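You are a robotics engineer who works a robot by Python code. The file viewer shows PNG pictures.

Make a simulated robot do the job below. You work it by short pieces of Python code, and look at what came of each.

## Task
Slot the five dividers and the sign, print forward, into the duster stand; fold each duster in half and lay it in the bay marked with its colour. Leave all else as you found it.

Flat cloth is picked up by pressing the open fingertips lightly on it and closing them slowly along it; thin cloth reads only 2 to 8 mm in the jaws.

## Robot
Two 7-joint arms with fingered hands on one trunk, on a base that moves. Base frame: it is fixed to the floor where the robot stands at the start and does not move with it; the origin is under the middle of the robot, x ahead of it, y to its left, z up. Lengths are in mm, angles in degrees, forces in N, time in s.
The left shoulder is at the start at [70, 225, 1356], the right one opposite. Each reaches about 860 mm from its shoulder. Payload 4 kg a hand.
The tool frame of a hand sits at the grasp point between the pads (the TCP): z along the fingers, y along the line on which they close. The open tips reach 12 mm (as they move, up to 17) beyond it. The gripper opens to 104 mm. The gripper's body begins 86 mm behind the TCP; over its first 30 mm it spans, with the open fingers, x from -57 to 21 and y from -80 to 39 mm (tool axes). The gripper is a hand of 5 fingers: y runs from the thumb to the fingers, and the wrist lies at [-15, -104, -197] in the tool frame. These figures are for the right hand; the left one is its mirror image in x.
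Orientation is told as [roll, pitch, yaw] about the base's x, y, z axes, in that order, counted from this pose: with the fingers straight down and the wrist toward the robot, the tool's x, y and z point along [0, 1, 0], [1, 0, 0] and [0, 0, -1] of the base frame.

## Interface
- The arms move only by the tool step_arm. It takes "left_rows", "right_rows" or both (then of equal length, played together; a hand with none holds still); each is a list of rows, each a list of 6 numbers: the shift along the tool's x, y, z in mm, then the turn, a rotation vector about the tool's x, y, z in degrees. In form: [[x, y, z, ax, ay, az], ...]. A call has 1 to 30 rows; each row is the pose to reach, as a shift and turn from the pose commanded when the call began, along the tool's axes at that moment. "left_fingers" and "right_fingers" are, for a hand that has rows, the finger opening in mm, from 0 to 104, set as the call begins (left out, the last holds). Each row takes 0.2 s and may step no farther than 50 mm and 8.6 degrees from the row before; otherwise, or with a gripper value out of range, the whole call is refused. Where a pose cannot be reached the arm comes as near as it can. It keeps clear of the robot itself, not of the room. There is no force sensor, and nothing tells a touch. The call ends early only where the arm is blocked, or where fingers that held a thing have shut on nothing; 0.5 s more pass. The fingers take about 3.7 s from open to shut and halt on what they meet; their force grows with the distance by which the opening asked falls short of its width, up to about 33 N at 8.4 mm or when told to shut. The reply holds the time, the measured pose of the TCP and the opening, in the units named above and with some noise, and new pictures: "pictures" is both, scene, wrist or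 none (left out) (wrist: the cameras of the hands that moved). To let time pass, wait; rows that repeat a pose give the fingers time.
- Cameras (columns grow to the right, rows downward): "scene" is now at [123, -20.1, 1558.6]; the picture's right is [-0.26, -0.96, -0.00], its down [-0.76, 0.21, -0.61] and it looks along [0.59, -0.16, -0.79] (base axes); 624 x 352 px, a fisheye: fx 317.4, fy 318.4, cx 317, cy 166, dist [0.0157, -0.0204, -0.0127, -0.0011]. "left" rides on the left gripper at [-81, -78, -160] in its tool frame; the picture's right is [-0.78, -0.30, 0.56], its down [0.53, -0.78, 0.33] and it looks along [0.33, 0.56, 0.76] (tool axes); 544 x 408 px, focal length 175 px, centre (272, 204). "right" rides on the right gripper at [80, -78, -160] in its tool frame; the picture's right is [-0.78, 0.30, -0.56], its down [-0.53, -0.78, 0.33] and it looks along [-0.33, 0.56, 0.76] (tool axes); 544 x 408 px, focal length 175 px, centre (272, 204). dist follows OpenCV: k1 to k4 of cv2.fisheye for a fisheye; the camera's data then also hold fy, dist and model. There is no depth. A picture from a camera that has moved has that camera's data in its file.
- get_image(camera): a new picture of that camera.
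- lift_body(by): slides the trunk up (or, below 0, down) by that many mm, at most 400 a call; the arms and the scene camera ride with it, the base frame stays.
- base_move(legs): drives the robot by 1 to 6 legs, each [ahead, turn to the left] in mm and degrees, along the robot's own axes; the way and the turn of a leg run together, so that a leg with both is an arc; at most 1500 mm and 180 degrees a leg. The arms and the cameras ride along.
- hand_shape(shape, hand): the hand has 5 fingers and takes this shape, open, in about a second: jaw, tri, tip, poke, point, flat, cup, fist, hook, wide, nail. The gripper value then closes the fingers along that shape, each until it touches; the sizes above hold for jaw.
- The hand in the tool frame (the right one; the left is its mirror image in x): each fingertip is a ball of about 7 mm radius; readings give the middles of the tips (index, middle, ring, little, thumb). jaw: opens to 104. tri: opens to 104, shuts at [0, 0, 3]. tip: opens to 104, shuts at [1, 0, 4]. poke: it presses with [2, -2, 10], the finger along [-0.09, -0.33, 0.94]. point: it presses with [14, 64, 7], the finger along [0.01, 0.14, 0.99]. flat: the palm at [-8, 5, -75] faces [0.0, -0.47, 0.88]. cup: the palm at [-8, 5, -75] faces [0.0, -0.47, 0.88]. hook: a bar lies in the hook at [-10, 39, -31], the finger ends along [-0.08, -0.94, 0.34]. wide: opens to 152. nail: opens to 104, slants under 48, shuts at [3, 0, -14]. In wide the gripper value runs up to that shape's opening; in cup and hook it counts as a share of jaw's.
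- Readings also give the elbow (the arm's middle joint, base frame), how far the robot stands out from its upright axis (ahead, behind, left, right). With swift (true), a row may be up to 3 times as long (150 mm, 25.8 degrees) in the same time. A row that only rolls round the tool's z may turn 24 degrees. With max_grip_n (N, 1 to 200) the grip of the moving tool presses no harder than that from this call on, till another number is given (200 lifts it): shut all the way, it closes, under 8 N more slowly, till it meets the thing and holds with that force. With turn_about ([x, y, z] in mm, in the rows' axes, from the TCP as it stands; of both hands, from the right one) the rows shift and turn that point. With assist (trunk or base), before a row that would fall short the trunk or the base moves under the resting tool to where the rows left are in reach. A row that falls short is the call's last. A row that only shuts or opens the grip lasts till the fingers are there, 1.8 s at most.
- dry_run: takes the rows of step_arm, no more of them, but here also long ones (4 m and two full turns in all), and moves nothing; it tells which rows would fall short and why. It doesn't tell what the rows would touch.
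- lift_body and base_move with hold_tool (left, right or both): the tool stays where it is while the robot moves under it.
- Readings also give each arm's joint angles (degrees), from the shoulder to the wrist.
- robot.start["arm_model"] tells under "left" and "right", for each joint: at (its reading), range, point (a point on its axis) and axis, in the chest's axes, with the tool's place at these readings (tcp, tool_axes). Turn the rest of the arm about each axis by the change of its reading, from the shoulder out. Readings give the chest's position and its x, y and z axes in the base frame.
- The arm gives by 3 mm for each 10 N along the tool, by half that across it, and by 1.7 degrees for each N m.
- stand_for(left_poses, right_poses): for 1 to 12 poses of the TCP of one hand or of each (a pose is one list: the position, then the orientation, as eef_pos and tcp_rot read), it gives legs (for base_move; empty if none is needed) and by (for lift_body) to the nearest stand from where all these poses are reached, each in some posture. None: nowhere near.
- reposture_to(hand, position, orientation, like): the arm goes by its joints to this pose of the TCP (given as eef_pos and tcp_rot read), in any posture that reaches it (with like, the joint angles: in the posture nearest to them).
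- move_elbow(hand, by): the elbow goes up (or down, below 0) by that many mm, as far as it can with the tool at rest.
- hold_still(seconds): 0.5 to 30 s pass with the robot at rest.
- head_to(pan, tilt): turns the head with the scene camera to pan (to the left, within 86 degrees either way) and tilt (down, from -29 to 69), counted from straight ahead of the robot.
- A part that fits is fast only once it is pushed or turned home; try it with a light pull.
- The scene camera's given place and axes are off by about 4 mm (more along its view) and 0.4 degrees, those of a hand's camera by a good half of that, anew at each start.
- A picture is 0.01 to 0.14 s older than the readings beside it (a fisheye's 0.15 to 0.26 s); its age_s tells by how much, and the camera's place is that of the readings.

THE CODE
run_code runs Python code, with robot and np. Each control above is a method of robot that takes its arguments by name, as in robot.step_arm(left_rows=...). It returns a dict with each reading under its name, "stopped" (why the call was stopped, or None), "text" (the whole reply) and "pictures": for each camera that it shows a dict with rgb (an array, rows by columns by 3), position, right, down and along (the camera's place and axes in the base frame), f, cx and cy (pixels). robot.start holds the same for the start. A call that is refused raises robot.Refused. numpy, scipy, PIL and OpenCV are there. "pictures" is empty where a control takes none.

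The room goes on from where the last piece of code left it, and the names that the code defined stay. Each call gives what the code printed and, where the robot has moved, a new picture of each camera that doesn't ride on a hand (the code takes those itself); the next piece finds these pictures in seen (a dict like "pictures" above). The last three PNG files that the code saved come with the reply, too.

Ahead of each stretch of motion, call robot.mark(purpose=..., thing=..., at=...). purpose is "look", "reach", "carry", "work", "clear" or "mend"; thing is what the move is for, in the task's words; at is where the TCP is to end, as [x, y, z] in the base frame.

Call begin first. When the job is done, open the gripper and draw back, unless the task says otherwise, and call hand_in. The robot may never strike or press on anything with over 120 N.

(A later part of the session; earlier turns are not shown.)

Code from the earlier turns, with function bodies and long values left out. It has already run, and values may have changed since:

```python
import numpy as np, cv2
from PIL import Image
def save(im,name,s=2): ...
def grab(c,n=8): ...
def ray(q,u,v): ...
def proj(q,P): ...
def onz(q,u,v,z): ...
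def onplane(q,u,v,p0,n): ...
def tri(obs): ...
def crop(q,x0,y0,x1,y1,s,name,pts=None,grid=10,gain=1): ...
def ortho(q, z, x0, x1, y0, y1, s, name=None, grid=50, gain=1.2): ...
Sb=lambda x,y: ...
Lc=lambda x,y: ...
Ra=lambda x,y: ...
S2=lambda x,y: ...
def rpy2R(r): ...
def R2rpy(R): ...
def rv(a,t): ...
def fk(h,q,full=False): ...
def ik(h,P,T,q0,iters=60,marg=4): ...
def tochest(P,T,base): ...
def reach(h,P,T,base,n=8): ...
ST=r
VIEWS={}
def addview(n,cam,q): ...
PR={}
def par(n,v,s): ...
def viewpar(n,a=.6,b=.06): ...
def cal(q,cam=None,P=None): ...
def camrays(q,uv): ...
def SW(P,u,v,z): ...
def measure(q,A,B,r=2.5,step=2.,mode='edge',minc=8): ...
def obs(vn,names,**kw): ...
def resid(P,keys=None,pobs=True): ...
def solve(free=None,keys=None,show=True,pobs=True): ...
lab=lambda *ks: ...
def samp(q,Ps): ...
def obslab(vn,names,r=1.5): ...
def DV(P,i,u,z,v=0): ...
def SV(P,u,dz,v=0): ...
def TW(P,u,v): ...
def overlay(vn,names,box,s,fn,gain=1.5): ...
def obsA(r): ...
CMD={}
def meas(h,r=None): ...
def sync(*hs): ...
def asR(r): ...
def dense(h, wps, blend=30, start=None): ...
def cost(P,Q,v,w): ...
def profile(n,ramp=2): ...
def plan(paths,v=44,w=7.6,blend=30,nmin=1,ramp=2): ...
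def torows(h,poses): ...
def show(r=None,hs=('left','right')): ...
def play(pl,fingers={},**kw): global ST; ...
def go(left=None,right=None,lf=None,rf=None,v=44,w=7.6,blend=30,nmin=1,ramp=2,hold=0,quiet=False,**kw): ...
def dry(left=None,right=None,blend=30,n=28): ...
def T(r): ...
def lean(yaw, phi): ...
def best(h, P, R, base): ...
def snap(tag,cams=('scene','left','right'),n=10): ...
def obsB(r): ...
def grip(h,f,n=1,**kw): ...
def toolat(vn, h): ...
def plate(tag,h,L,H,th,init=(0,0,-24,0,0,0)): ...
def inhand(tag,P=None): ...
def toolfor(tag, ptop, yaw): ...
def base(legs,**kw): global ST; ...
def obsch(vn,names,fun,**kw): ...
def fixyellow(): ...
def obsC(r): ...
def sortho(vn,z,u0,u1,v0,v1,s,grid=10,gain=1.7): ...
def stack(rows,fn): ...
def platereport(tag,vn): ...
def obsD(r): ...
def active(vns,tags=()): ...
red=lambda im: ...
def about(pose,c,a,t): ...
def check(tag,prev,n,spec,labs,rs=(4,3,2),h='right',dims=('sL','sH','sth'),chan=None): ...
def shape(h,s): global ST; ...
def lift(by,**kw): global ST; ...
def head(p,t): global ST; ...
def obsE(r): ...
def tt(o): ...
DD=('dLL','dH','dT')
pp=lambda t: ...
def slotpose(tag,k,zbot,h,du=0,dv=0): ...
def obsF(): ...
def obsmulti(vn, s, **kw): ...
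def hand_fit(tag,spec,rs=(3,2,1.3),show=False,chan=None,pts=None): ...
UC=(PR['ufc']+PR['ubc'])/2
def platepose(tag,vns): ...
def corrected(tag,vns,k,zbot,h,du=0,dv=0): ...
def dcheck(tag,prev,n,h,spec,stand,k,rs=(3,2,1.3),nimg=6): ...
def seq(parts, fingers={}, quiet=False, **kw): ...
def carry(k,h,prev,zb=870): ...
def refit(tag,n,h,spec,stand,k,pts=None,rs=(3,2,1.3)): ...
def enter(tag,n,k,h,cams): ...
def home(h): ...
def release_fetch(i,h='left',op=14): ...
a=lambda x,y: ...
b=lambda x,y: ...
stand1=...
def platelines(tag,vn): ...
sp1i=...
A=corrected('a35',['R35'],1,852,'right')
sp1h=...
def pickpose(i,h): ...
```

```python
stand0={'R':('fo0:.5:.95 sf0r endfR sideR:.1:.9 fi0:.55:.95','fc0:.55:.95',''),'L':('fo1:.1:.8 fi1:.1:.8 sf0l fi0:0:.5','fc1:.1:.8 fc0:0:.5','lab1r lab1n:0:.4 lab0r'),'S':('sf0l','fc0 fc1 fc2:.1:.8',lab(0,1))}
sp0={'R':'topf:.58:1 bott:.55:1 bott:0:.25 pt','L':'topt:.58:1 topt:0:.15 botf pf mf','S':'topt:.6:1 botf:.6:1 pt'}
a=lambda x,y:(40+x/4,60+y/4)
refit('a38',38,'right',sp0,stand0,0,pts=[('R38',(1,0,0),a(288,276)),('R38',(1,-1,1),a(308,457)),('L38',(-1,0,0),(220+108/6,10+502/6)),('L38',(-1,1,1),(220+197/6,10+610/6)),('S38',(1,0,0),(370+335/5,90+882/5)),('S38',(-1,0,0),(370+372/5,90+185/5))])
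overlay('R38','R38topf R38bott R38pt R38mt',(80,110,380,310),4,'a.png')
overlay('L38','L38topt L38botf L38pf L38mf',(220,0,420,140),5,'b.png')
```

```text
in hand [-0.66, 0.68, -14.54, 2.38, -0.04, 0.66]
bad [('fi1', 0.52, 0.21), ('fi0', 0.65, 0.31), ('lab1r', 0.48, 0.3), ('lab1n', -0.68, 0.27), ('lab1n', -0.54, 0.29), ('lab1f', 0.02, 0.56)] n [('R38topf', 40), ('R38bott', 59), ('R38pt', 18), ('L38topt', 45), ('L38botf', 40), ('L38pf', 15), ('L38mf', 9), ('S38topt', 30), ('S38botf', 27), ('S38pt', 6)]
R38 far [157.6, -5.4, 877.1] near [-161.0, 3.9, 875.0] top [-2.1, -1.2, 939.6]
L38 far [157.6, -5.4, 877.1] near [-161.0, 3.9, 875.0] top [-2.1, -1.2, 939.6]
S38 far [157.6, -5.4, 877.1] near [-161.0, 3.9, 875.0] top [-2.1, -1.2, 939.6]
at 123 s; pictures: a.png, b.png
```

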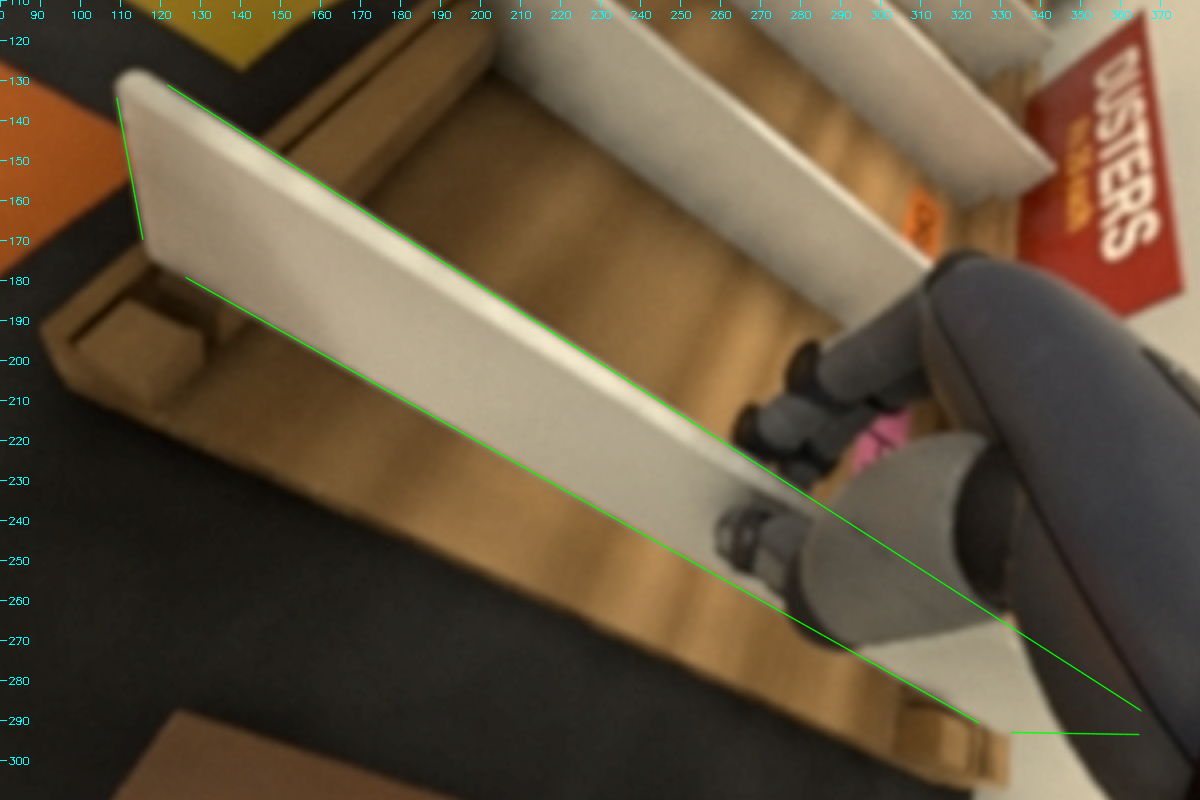

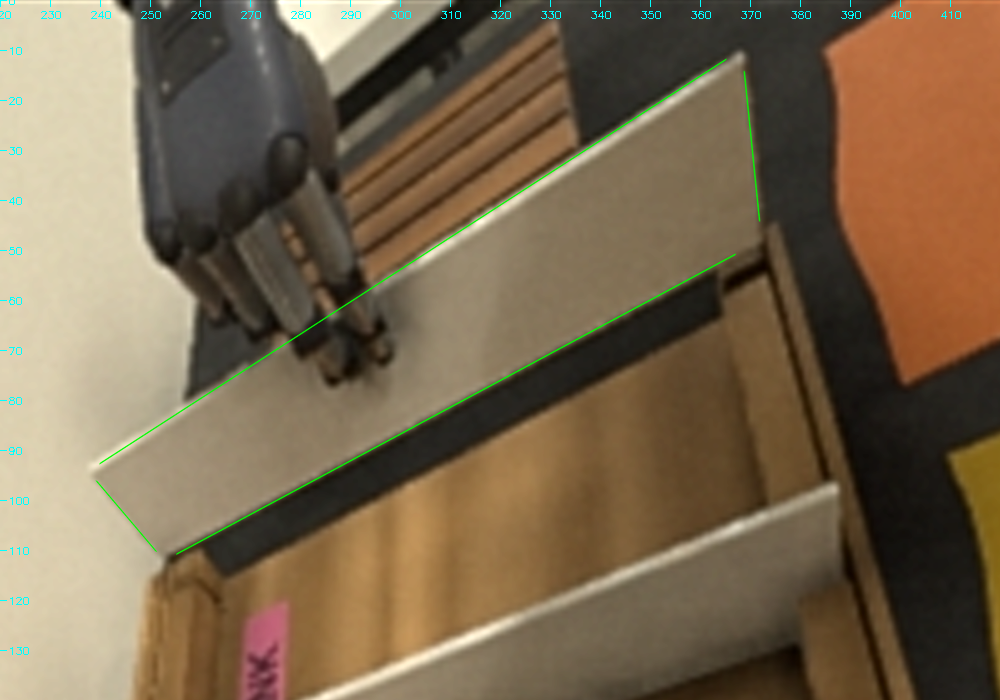

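```python
A=corrected('a38',['R38'],0,865.5,'right');go(right=[A],v=6,w=1,nmin=2)
dcheck('a39','a38',39,'right',sp0,stand0,0,rs=(5,3,2,1.3))
o,Q=platepose('a39',['R39']);Rz=rv([0,0,1],-PR['psi'])
e=[Rz@(o+s*159*Q[:,0]-SW(PR,UC,-2*PR['pitch']+PR['sv'],0)) for s in(1,-1)];print(np.round(e,1))
if max(abs(x[1]) for x in e)<2 and abs(e[0][0]+e[1][0])<2.4:
    A=corrected('a39',['R39'],0,852,'right');go(right=[A],v=6,w=1,ramp=1)
    sp0i={'R':'topf:.58:1 bott:.55:.88 bott:.1:.25 pt:0:.7','L':'topt:.58:1 topt:0:.15 botf:.1:.9 pf:0:.5 mf:0:.7','S':'topt:.6:1 botf:.6:.9 pt:0:.6'}
    dcheck('a40','a39',40,'right',sp0i,stand0,0,rs=(4,3,2,1.3))
```

```text
right [906.8, -161.1, 914.3] [0.0, -2.4, 90.6] open 0.4 q [50.7, 25.9, -54.9, 86.5, 87.3, -79.6, -58.9] elb [653.0, -421.0, 1062.0] err [-1.  -0.3 -1.1]
t 124.2 chest [438.9, 0.2, 1245.7] stopped None
in hand [-0.58, -0.1, -15.42, 2.07, 0.22, 0.28]
bad [('fi1', 0.5, 0.25), ('fi0', 0.39, 0.45), ('lab1n', -0.64, 0.29), ('lab1n', -0.62, 0.3), ('L39pf', -0.52, 0.22)]
R39 far [158.7, -0.0, 865.4] near [-160.1, 0.1, 866.5] top [-0.5, -0.3, 929.5]
L39 far [158.7, -0.0, 865.4] near [-160.1, 0.1, 866.5] top [-0.5, -0.3, 929.5]
S39 far [158.7, -0.0, 865.4] near [-160.1, 0.1, 866.5] top [-0.5, -0.3, 929.5]
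[[-1.597e+02  1.000e-01  8.665e+02]
 [ 1.583e+02 -0.000e+00  8.654e+02]]
right [907.7, -160.9, 900.4] [0.0, -2.3, 90.6] open 0.4 q [49.7, 25.6, -55.3, 85.2, 86.6, -78.6, -60.4] elb [651.0, -418.0, 1057.0] err [-0.7 -0.3 -1. ]
t 125.4 chest [438.8, 0.3, 1245.7] stopped None
in hand [-0.39, 0.14, -15.74, 2.29, -0.08, 0.25]
bad [('fi1', 0.56, 0.25), ('lab1n', -0.64, 0.23), ('lab1n', -0.51, 0.33), ('L40pf', -0.54, 0.15)]
R40 far [159.8, -0.3, 853.4] near [-159.0, 0.4, 852.5] top [0.2, 0.1, 916.5]
L40 far [159.8, -0.3, 853.4] near [-159.0, 0.4, 852.5] top [0.2, 0.1, 916.5]
S40 far [159.8, -0.3, 853.4] near [-159.0, 0.4, 852.5] top [0.2, 0.1, 916.5]
at 125 s; pictures: scene
```

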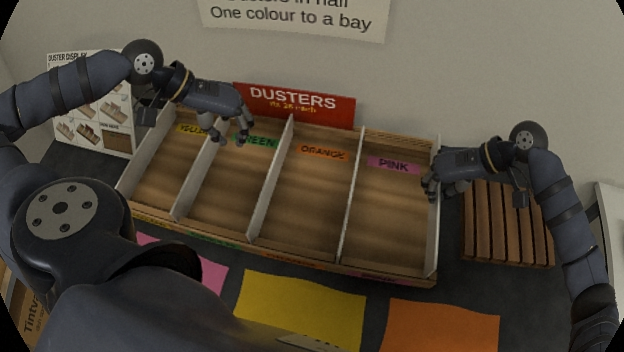

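```python
home('right')
dcheck('a41','a40',41,'right',{'R':'topf:.58:1 bott:.55:.85 pt:0:.45','L':'topt:.58:1 topt:0:.15 botf:.15:.85 pf:0:.4 mf:0:.5','S':'topt:.6:1 botf:.6:.85 pt:0:.4'},stand0,0)
robot.mark(purpose='clear',thing='divider',at=[907,-161,960])
grip('right',20)
# dusters, from the views so far
a=ortho(cal(VIEWS['S0']),823.5,420,740,-400,800,1.5,grid=50);b=ortho(cal(VIEWS['L0']),823.5,420,740,-400,800,1.5,grid=50);c=ortho(cal(VIEWS['L22']),823.5,420,740,-400,800,1.5,grid=50)
stack([a,b,c],'a.png')
```

```text
right [907.8, -160.8, 881.3] [-0.1, -2.4, 90.6] open 0.4 q [48.2, 25.0, -55.7, 83.2, 85.8, -77.2, -62.6] elb [648.0, -414.0, 1050.0] err [-0.6 -0.2  1.9]
t 126.7 chest [438.1, 0.4, 1245.8] stopped None
in hand [-0.19, 0.22, -15.98, 2.63, 0.02, 0.32]
bad [('fi1', 0.55, 0.24), ('fi0', 0.68, 0.16), ('lab1r', 0.65, 0.38), ('lab1n', -0.65, 0.32), ('lab1n', -0.49, 0.33), ('L41pf', -0.59, 0.1)]
R41 far [159.6, -0.2, 834.3] near [-159.2, 0.5, 833.3] top [-0.0, 0.5, 897.4]
L41 far [159.6, -0.2, 834.3] near [-159.2, 0.5, 833.3] top [-0.0, 0.5, 897.4]
S41 far [159.6, -0.2, 834.3] near [-159.2, 0.5, 833.3] top [-0.0, 0.5, 897.4]
at 128 s; pictures: scene, a.png
```

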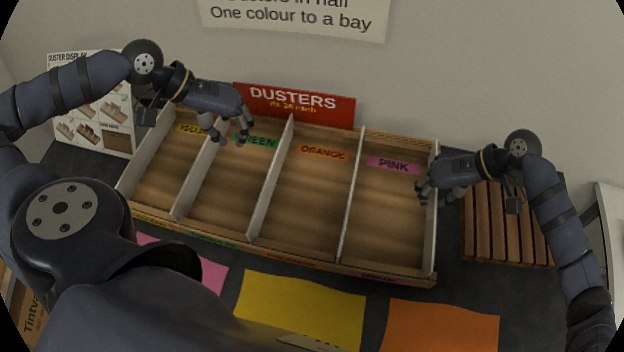

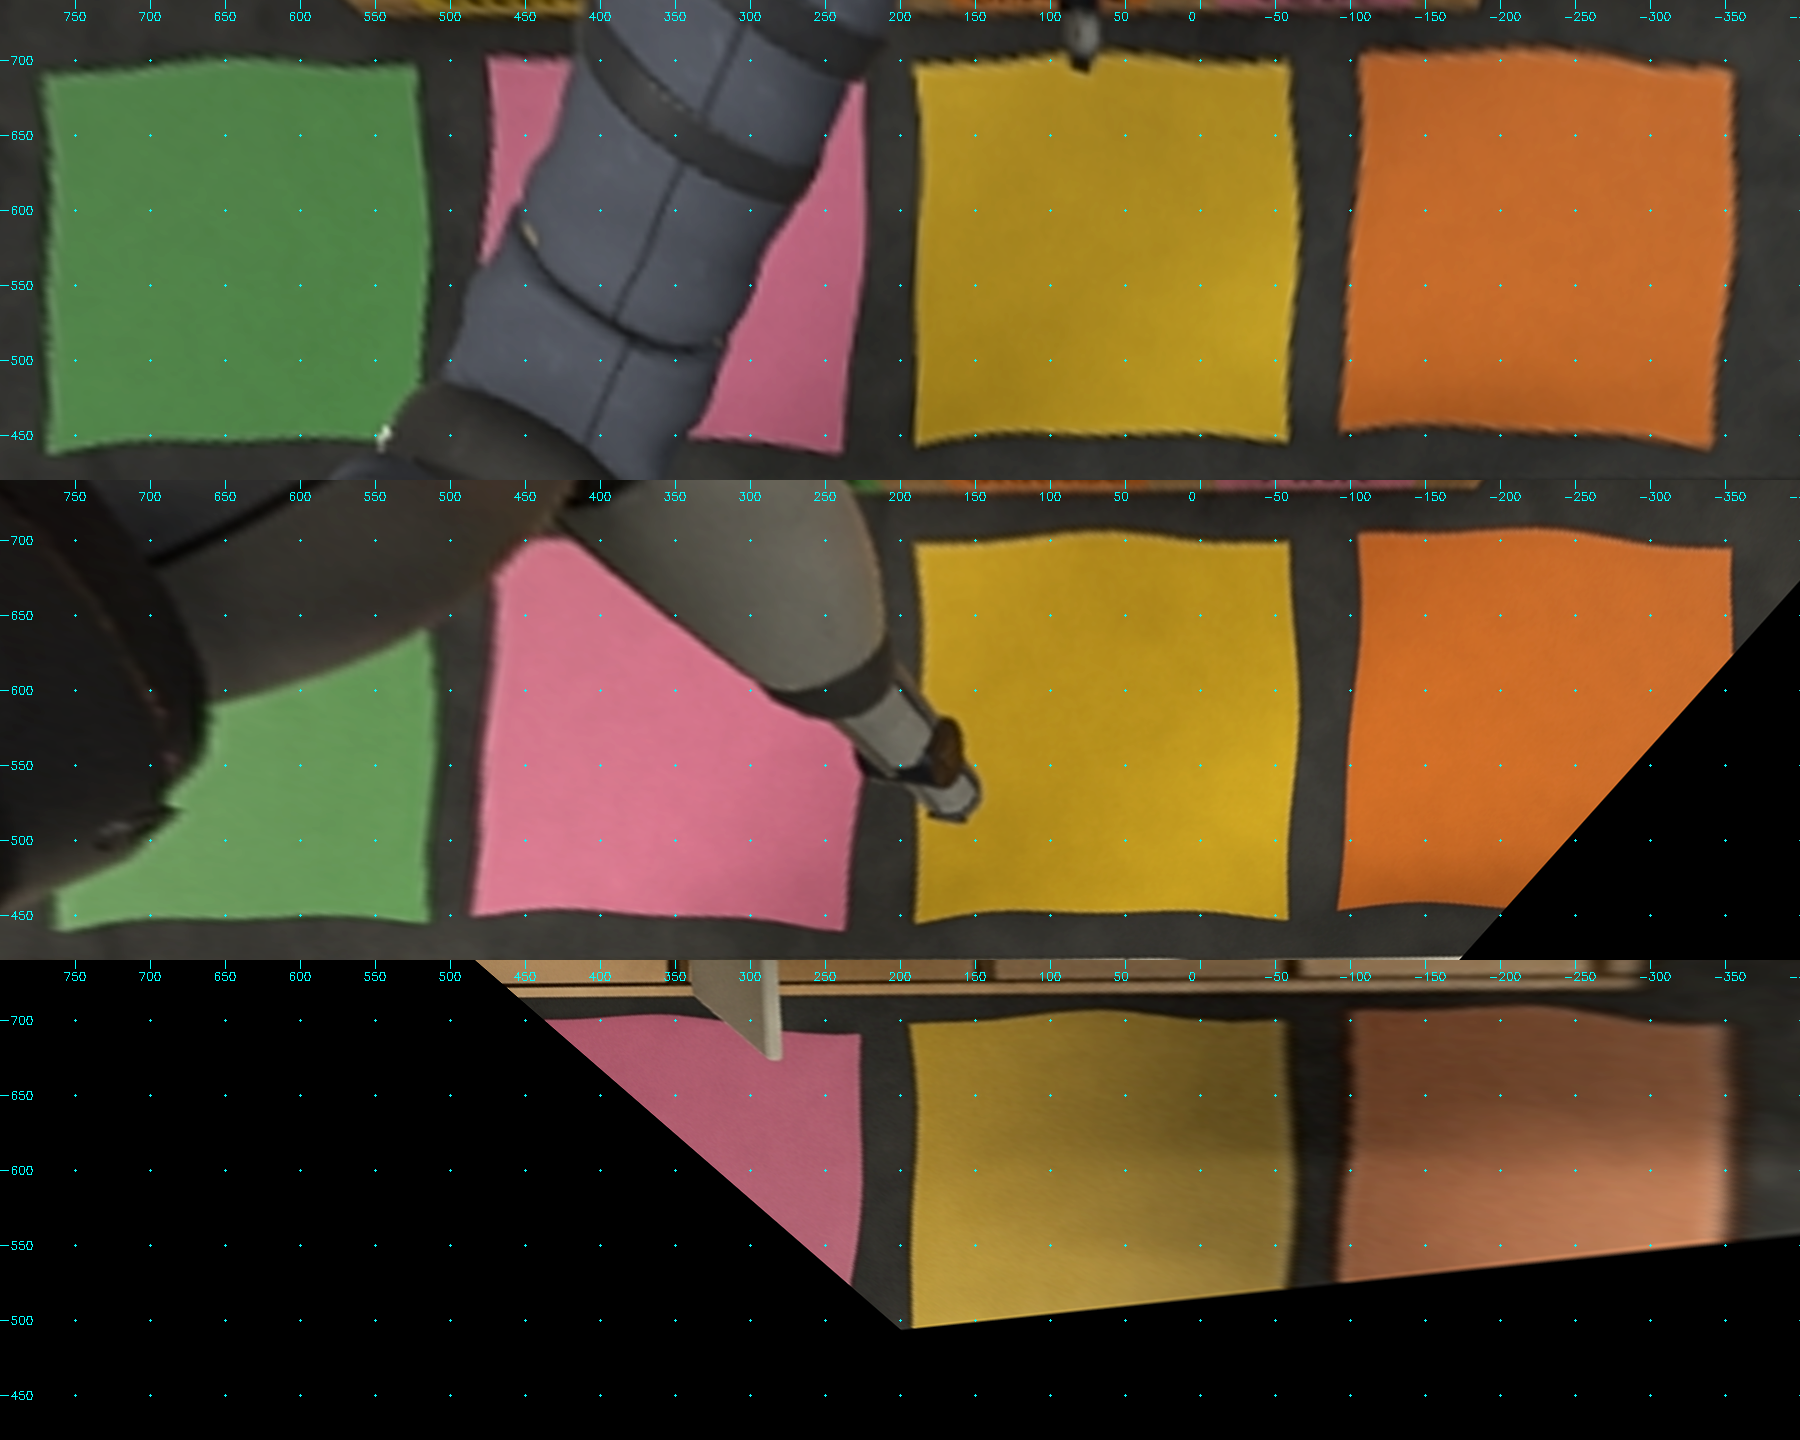

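```python
CL={'green':[(692,772),(695,522),(444,513),(438,767)],'pink':[(700,474),(689,225),(439,236),(450,486)],'yellow':[(697,190),(698,-60),(447,-59),(445,190)],'orange':[(705,-105),(694,-355),(442,-342),(453,-92)]}
BAY={'pink':0,'orange':1,'green':2,'yellow':3}
def clothframe(n):
    c=np.array(CL[n],float);f=(c[0]+c[1])/2;nr=(c[2]+c[3])/2;d=f-nr
    return (f+nr)/2,np.degrees(np.arctan2(d[1],d[0]))
def pair(c,a,z,far,half=82,pitch=0):
    e=np.array([np.cos(np.radians(a)),np.sin(np.radians(a))]);o={}
    for h in('left','right'):
        s=1 if h==far else -1;R=rpy2R((0,0,a+(-90 if h=='left' else 90)))@rv([1,0,0],pitch)
        o[h]=(np.r_[np.asarray(c)[:2]+s*half*e,z],R)
    return o
def baypair(k,dv,z,far,**kw): return pair(SW(PR,UC,(k-1.5)*PR['pitch']+dv,0),PR['psi'],z,far,**kw)
def basenow():
    A=np.array(ST['chest axes']);c=ST['chest position'];return (c[0],c[1],np.degrees(np.arctan2(A[0][1],A[0][0])),c[2])
def equiv(pr,b,b1=None):
    b1=b1 or basenow();o={}
    for h,(p,R) in pr.items():
        pc,Rc=tochest(p,R,b);Rz=rv([0,0,1],b1[2]);o[h]=(Rz@pc+[b1[0],b1[1],b1[3]],Rz@Rc)
    return o
def arc(b,legs):
    x,y,t=b[:3]
    for d,a in legs:
        m=np.radians(t+a/2);k=1 if abs(a)<1e-6 else np.sin(np.radians(a/2))/np.radians(a/2)
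        x+=d*k*np.cos(m);y+=d*k*np.sin(m);t+=a
    return (x,y,t)+tuple(b[3:])
def drypairs(prs):
    a={h+'_rows':torows(h,[p[h] for p in prs]) for h in('left','right')}
    t=robot.dry_run(**a)['text'];print('\n'.join(l for l in t.split('\n') if 'fingertips' not in l))
print(basenow(),[ (n,clothframe(n)) for n in CL])
c,a=clothframe('orange');up={'left':CMD['left'],'right':(CMD['right'][0]+[0,0,100],CMD['right'][1])}
for legs in([[-170,-14]],[[-220,0]],[[-200,-8]]):
    b=arc(basenow(),legs);print(legs,np.round(b))
    for far in('right','left'):
        bp=(440,20,5,b[3])
        prs=[up]+[equiv(pair(c,a,z,far),b) for z in(960,832,1020)]+[equiv(baypair(1,dv,z,far),bp) for dv,z in((70,1020),(70,930),(-45,850),(-45,960))]
        print(far,end=': ');drypairs(prs)
```

```text
(438.7, 0.3, np.float64(-14.371148284883489), 1245.7) [('green', (array([567.25, 643.5 ]), np.float64(1.587991113260357))), ('pink', (array([569.5 , 355.25]), np.float64(-2.6337492335373884))), ('yellow', (array([571.75,  65.25]), np.float64(-0.11390796029311341))), ('orange', (array([ 573.5, -223.5]), np.float64(-2.953116853487206)))]
[[-170, -14]] [ 281.   62.  -28. 1246.]
right: every row is in reach
left: every row is in reach
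[[-220, 0]] [ 226.   55.  -14. 1246.]
right: every row is in reach
left: every row is in reach
[[-200, -8]] [ 249.   63.  -22. 1246.]
right: every row is in reach
left: every row is in reach
at 128 s; pictures: scene
```

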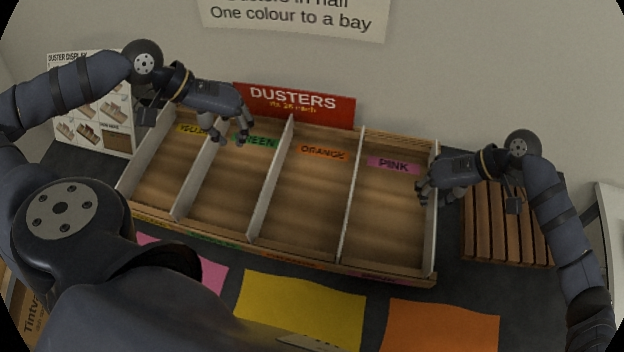

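```python
c,a=clothframe('orange');far='right'
b=arc(basenow(),[[-220,0]]);pre=equiv(pair(c,a,955,far),b)
robot.mark(purpose='reach',thing='orange duster',at=list(pair(c,a,833,far)['right'][0]))
pr,Rr=CMD['right']
RW=[(pr+[0,0,70],Rr),pre['right']];LW=[((760,0,985),(0,0,-85)),pre['left']]
dry(left=LW,right=RW)
go(left=LW,right=RW,lf=46,blend=30,quiet=True)
```

```text
15 rows: left hand would fall short: row 6, 7 (row 6: joint 4 at its end (1 is at the shoulder); short by 11.0 mm and 1.0 degrees; another posture of the arm reaches the last pose; with assist the robot looks for a place from which the rows are in reach)
left fingertips at the last pose, as now bent (base frame): [[694.0, -289.0, 950.0], [711.0, -290.0, 950.0], [729.0, -268.0, 1009.0], [741.0, -267.0, 1016.0], [705.0, -258.0, 951.0]]
right fingertips at the last pose, as now bent (base frame): [[860.0, -265.0, 950.0], [878.0, -266.0, 950.0], [893.0, -291.0, 1011.0], [904.0, -292.0, 1017.0], [867.0, -300.0, 951.0]]
at 131 s; pictures: scene
```

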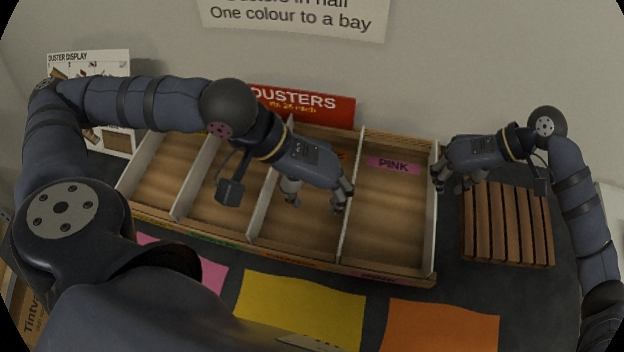

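```python
print(ST['text']);show()
```

```text
clock: 130.6
left_eef_pos: [793.5, 66.3, 987.5]
left_tcp_rot: [-0.1, 0.1, -80.0]
left_opening: 45.2
left_shape: tri
left_fingertips: [[-9.2, 29.5, 4.7], [8.1, 30.2, 4.1], [25.1, -7.3, -55.1], [37.9, -9.4, -62.2], [0.1, -30.7, 3.1]]
left_joint angles: [62.9, 73.7, -76.8, 143.7, 72.3, -51.5, 4.8]
left_elbow: [738.0, 477.0, 1199.0]
left hand out of reach, approached as far as the arm can: row 6 (row 6: joint 4 at its end (1 is at the shoulder); short by 11.0 mm and 1.0 degrees)
right_eef_pos: [903.9, -173.9, 945.3]
right_tcp_rot: [0.0, -2.4, 90.6]
right_opening: 18.7
right_shape: tri
right_fingertips: [[8.9, 17.1, 3.7], [-9.8, 17.4, 4.0], [-24.6, -6.9, -55.0], [-36.1, -7.8, -62.8], [-0.5, -18.6, 2.7]]
right_joint angles: [52.4, 27.8, -52.7, 89.1, 89.1, -82.7, -56.9]
right_elbow: [653.0, -431.0, 1073.0]
left joints allow a turn about the tool's z of: [220.0, 0.0]
right joints allow a turn about the tool's z of: [130.0, -130.0]
trunk travel left (down, up): [-741.0, 199.0]
robot x, y, heading: [440.6, 1.9, -14.2]
stands out: [600.0, 270.0, 600.0, 440.0]
chest position: [438.6, 0.5, 1245.8]
chest axes: [[0.9687, -0.2482, 0.0], [0.2482, 0.9687, -0.0003], [0.0001, 0.0003, 1.0]]
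head pan, tilt: [27.9, 55.0]
left [793.5, 66.3, 987.5] [-0.1, 0.1, -80.0] open 45.2 q [62.9, 73.7, -76.8, 143.7, 72.3, -51.5, 4.8] elb [738.0, 477.0, 1199.0] err [ 88.8 340.2  32.5]
right [903.9, -173.9, 945.3] [0.0, -2.4, 90.6] open 18.7 q [52.4, 27.8, -52.7, 89.1, 89.1, -82.7, -56.9] elb [653.0, -431.0, 1073.0] err [ 35.4 108.4  -9.7]
t 130.6 chest [438.6, 0.5, 1245.8] stopped None
at 131 s; pictures: none, as the robot has not moved
```

```python
sync()
def play(pl,fingers={},check=True,**kw):
    global ST
    n=len(next(iter(pl.values())));k=int(np.ceil(n/30));m=int(np.ceil(n/k))
    if check:
        idx=np.unique(np.linspace(0,n-1,min(n,30)).round().astype(int))
        t=robot.dry_run(**{h+'_rows':torows(h,[pl[h][i] for i in idx]) for h in pl})['text']
        if 'every row is in reach' not in t: raise RuntimeError('not run: '+t)
    for i in range(0,n,m):
        a={h+'_rows':torows(h,pl[h][i:i+m]) for h in pl}
        if i==0:a.update({h+'_fingers':f for h,f in fingers.items()})
        r=robot.step_arm(**a,**kw);ST={**ST,**r}
        for h in pl:CMD[h]=pl[h][i:i+m][-1]
        if r['stopped'] or 'out of reach' in r['text']:
            print('STOPPED',r['text']);sync(*pl);raise RuntimeError('stopped')
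    return True
go(left=[((775,-110,970),(0,0,-88)),pre['left']],right=[(CMD['right'][0]+[-5,-20,12],None),pre['right']],rf=46,blend=50)
base([[-220,0]])
robot.mark(purpose='look',thing='orange duster',at=list(CMD['right'][0]))
head(-8,57)
snap(42,n=5)
save(VIEWS['S42']['rgb'],'a.png',2.5);save(VIEWS['L42']['rgb'],'b.png',2);save(VIEWS['R42']['rgb'],'c.png',2)
```

```text
left [705.2, -274.9, 956.3] [-0.1, -0.2, -92.6] open 45.2 q [64.5, 0.7, -85.7, 106.4, 50.7, -66.6, 26.2] elb [848.0, 111.0, 1105.0] err [ 0.5 -1.   1.3]
right [867.5, -281.8, 956.1] [-0.3, 0.3, 87.0] open 43.6 q [49.7, 43.2, -48.0, 95.4, 94.5, -85.0, -60.7] elb [591.0, -493.0, 1093.0] err [-1.   0.5  1.1]
t 133.7 chest [438.6, -0.2, 1245.4] stopped None
base [222.5, 55.7, -14.9] None
left [489.9, -220.4, 956.3] [0.0, -0.2, -92.9] open 45.2 q [64.5, 0.7, -85.7, 106.5, 50.6, -66.5, 26.2] elb [636.0, 164.0, 1105.0] err [0. 0. 0.]
right [652.2, -228.5, 956.8] [-0.3, 0.3, 86.6] open 43.6 q [49.7, 43.2, -48.0, 95.4, 94.5, -85.0, -60.7] elb [375.0, -439.0, 1093.0] err [0. 0. 0.]
t 135.8 chest [224.6, 55.6, 1245.5] stopped None
[-8.0, 57.1] None
at 137 s; pictures: scene, a.png, b.png, c.png
```

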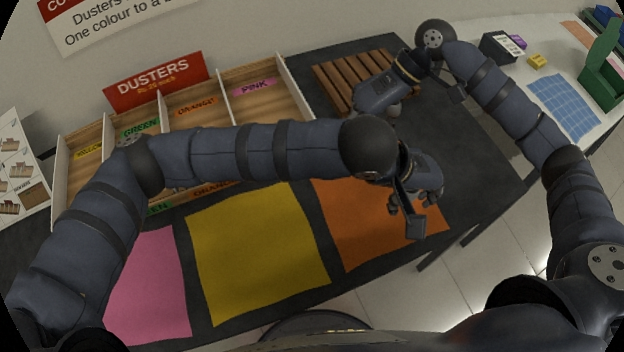

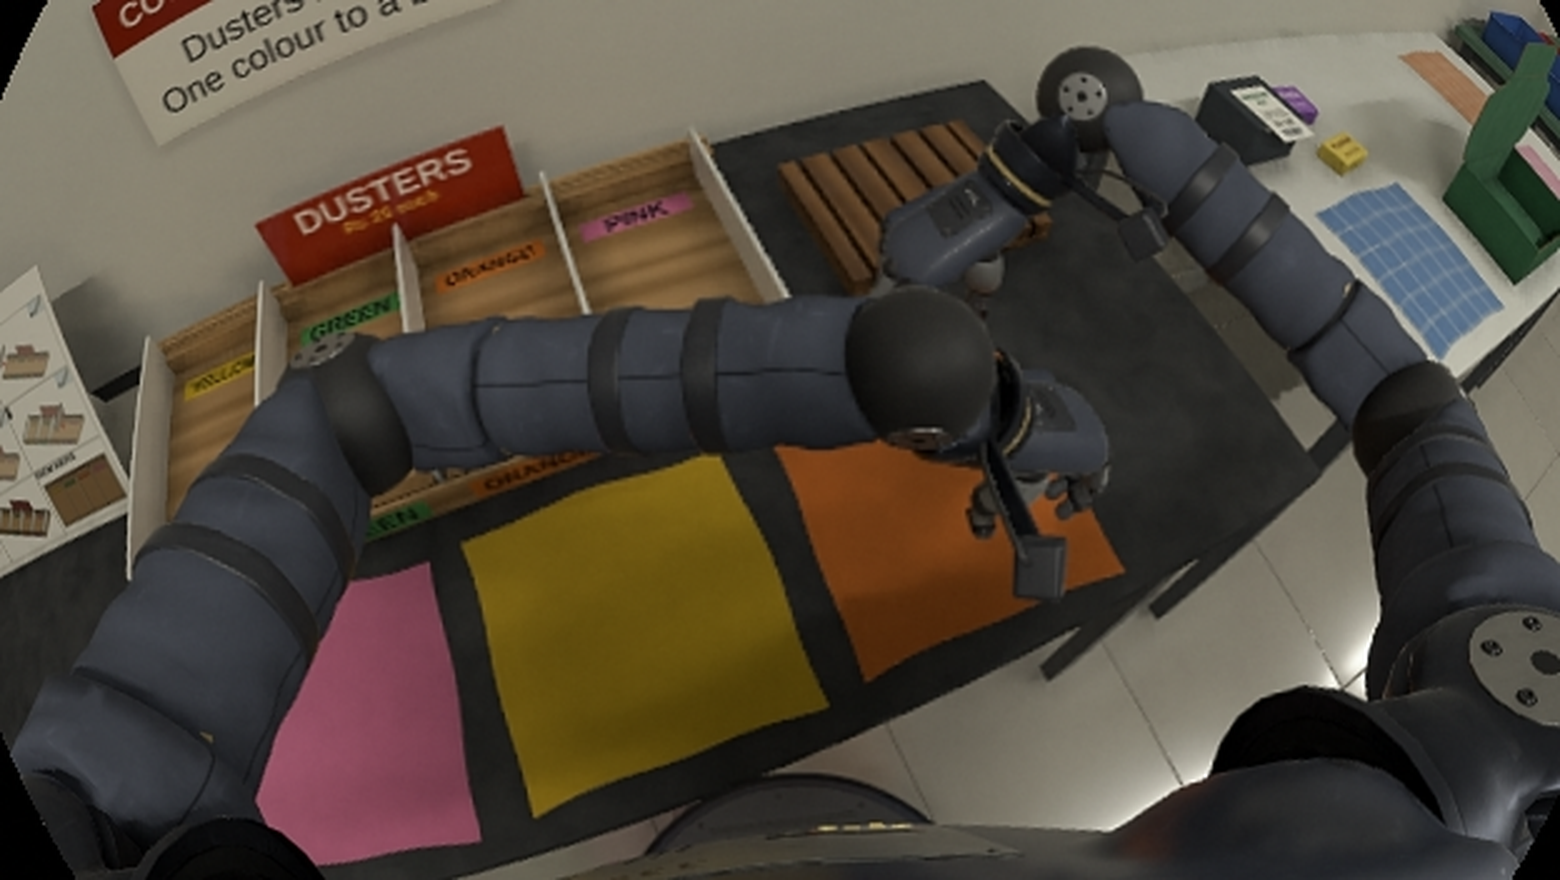

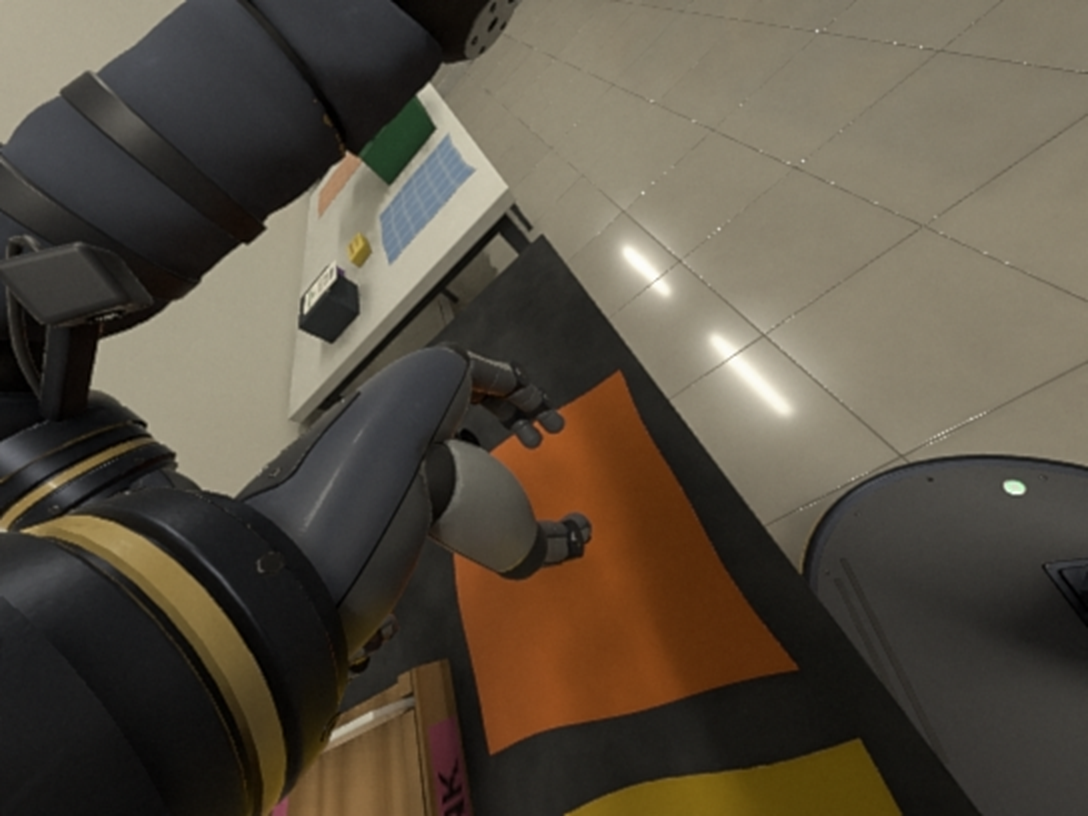

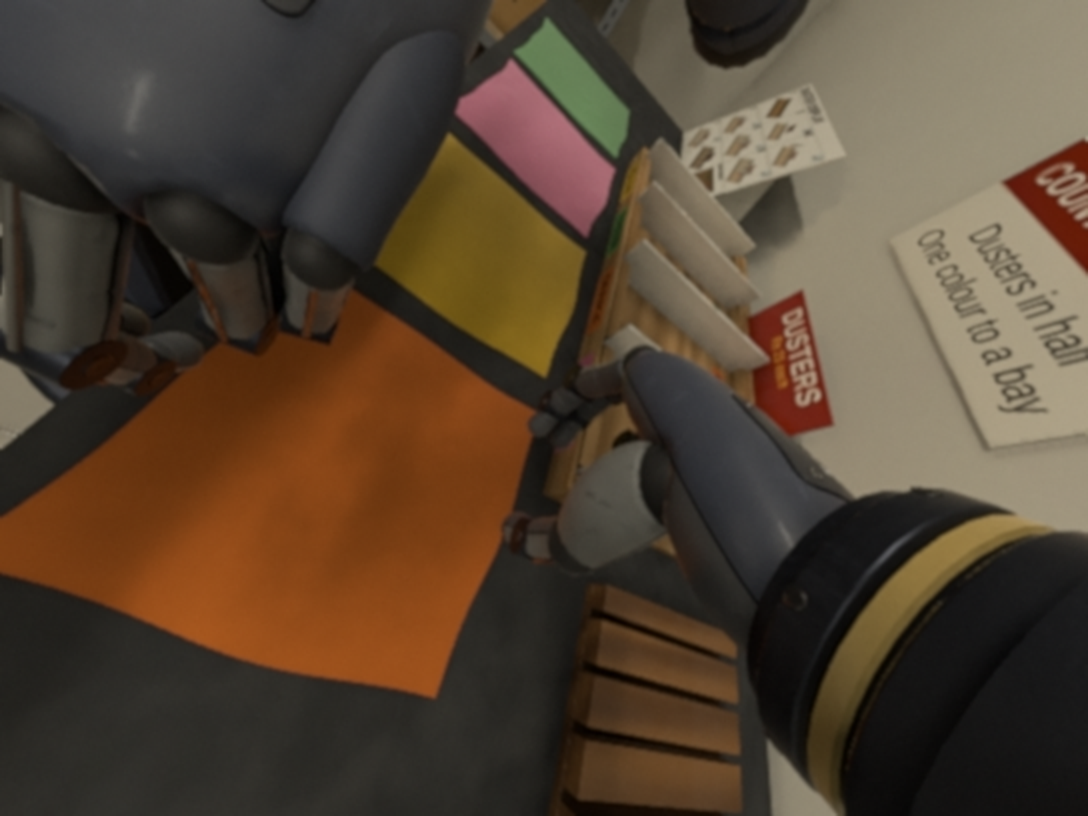

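```python
import inspect
show()
snap(43)
```

```text
left [491.1, -220.7, 955.7] [-0.1, -0.2, -92.9] open 45.2 q [64.5, 0.7, -85.7, 106.5, 50.6, -66.5, 26.2] elb [636.0, 164.0, 1105.0] err [ 1.2 -0.3 -0.6]
right [653.3, -228.9, 956.1] [-0.3, 0.3, 86.6] open 43.6 q [49.7, 43.2, -48.0, 95.4, 94.5, -85.0, -60.7] elb [376.0, -439.0, 1093.0] err [ 1.1 -0.4 -0.7]
t 137.2 chest [226.1, 55.2, 1245.4] stopped None
at 137 s; pictures: none, as the robot has not moved
```

```python
save(VIEWS['S43']['rgb'],'a.png',2)
Image.fromarray(np.hstack([VIEWS['L43']['rgb'],VIEWS['R43']['rgb']])).resize((1632,612),Image.LANCZOS).save('b.png')
o=[ortho(cal(v),823,400,760,-420,-40,1.4) for v in('S43','L43','R43')]
Image.fromarray(np.hstack(o)).save('c.png')
print(c,a,CL['orange'])
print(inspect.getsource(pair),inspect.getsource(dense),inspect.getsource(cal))
```

```text
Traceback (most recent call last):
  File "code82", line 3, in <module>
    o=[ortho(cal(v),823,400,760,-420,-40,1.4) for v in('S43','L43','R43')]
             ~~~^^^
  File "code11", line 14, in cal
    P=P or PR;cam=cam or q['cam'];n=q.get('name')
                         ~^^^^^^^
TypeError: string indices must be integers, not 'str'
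at 137 s; pictures: a.png, b.png
```

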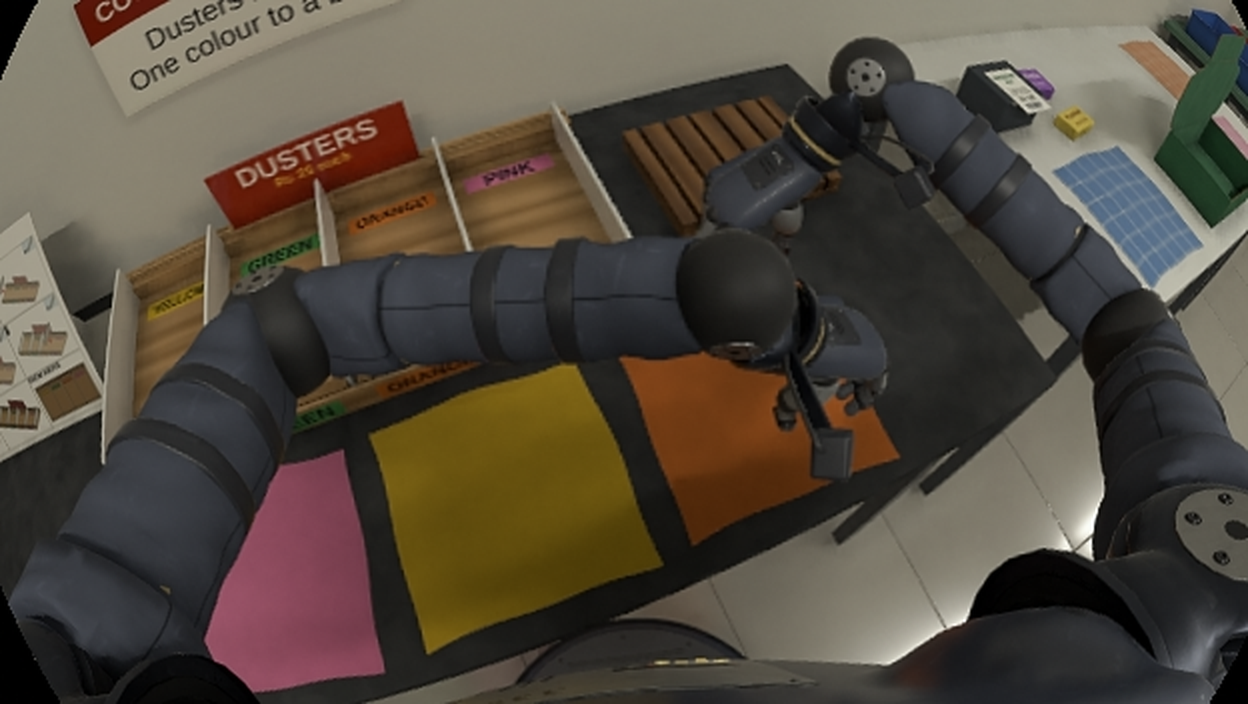

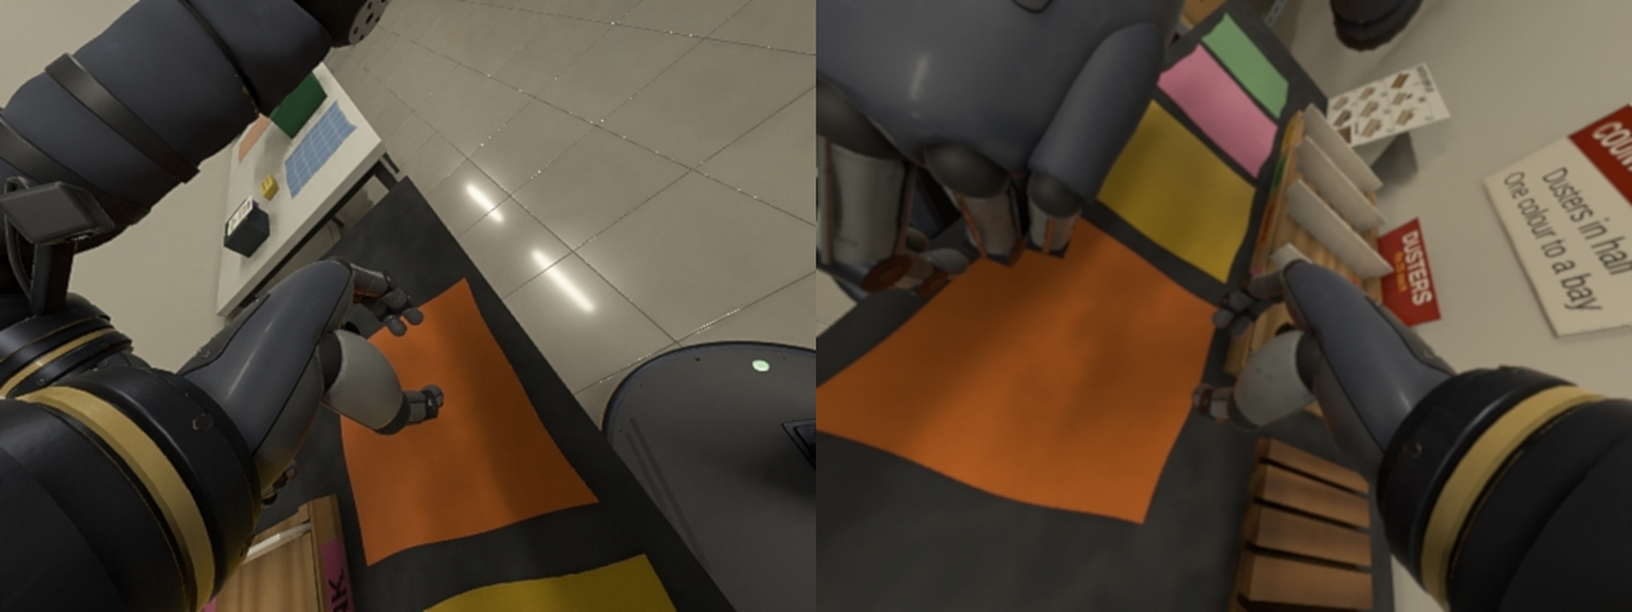

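```python
o=[ortho(cal(VIEWS[v]),823,400,760,-420,-40,1.4) for v in('S43','L43','R43')]
Image.fromarray(np.hstack(o)).save('c.png')
print(c,a,CL['orange'])
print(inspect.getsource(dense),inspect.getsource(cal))
print({h:(CMD[h][0].round(1),R2rpy(CMD[h][1])) for h in CMD})
print({k:v for k,v in ST.items() if 'tip' in k})
```

```text
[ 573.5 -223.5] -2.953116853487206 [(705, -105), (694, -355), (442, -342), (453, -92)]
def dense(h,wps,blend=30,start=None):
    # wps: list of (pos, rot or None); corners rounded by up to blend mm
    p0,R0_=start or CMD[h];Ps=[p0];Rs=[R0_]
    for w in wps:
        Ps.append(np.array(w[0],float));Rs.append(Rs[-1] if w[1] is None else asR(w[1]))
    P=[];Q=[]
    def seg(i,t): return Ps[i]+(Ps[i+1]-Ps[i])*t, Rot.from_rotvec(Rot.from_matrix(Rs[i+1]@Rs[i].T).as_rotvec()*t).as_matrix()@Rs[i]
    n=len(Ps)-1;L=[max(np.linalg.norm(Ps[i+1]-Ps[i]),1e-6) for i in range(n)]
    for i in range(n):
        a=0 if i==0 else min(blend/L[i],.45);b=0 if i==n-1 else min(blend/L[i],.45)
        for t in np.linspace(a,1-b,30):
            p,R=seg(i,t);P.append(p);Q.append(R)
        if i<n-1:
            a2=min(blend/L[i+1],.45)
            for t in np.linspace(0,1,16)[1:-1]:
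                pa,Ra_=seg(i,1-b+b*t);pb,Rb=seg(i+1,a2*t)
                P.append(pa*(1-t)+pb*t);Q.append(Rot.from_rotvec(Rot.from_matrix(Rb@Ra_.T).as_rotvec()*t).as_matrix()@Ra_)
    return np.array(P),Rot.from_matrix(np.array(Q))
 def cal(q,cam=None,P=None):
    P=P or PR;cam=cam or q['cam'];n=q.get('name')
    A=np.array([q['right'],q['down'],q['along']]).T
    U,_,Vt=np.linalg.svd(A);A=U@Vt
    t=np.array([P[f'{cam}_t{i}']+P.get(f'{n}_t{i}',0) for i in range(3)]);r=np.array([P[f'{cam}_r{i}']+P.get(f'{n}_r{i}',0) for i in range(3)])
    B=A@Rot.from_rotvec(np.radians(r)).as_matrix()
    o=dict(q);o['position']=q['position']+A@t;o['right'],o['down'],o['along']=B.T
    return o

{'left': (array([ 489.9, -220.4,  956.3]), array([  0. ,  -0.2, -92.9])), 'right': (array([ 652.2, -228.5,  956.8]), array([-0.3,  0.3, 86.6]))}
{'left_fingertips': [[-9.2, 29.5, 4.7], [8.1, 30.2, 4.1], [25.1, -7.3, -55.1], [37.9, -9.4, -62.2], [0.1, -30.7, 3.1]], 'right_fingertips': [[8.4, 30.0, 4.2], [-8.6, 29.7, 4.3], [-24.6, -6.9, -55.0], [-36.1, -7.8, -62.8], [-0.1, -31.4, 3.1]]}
at 137 s; pictures: c.png
```

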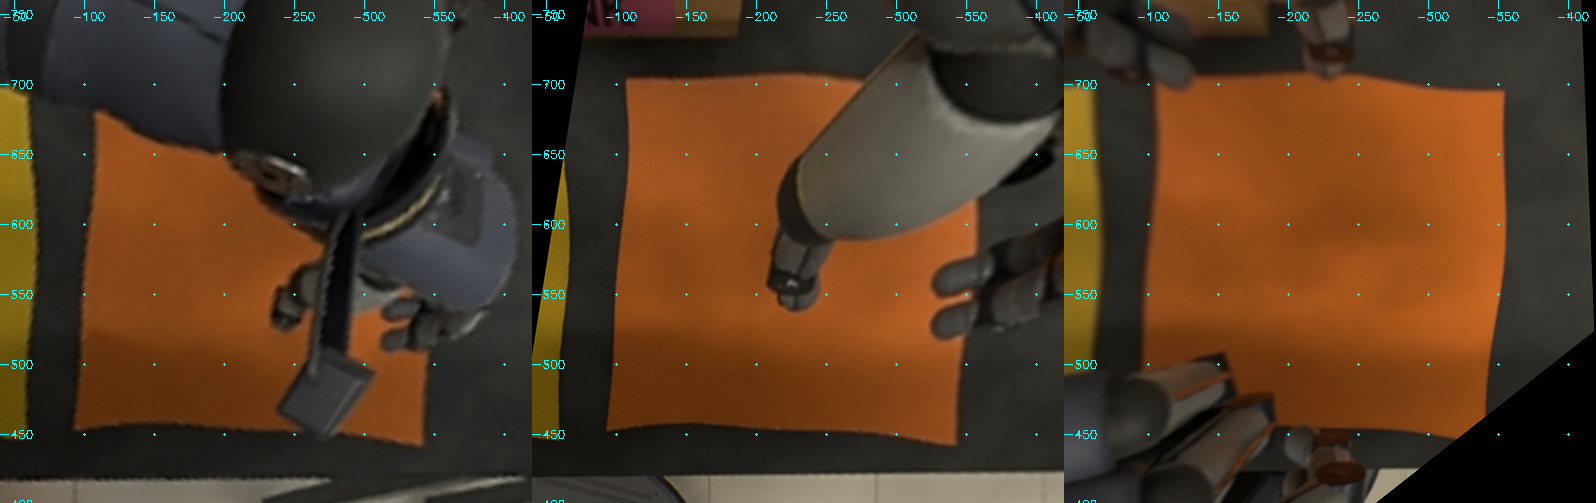

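```python
c=np.array([573.5,-224.5])
p1=pair(c,a,846,far,pitch=-1);p2=pair(c,a,833,far,pitch=-1)
robot.mark(purpose='reach',thing='orange duster',at=p2['right'][0].round(0).tolist())
seq([({h:[p1[h]] for h in p1},dict(v=36)),({h:[p2[h]] for h in p1},dict(v=6,ramp=1))])
print({k:v for k,v in ST.items() if 'tip' in k})
snap(44)
def wr(tag,fn='b.png',s=1.5):
    Image.fromarray(np.hstack([VIEWS[f'L{tag}']['rgb'],VIEWS[f'R{tag}']['rgb']])).resize((int(1088*s),int(408*s)),Image.LANCZOS).save(fn)
wr(44)
```

```text
left [492.2, -220.7, 832.8] [0.0, -1.1, -93.0] open 45.2 q [52.9, 2.5, -93.9, 96.1, 39.6, -53.0, 21.4] elb [603.0, 183.0, 1045.0] err [ 0.6 -0.4 -0.2]
right [656.8, -229.2, 833.4] [-0.1, -0.8, 87.1] open 43.8 q [40.5, 38.4, -50.8, 83.0, 89.6, -76.5, -75.0] elb [366.0, -413.0, 1050.0] err [ 1.4 -0.5  0.4]
t 139.5 chest [225.8, 55.4, 1245.5] stopped None
{'left_fingertips': [[-9.2, 29.5, 4.7], [8.1, 30.2, 4.1], [25.1, -7.3, -55.1], [37.9, -9.4, -62.2], [1.1, -31.7, 3.1]], 'right_fingertips': [[8.4, 30.0, 4.2], [-8.6, 29.7, 4.3], [-24.6, -6.9, -55.0], [-36.1, -7.8, -62.8], [-0.1, -31.4, 3.1]]}
at 140 s; pictures: scene, b.png
```

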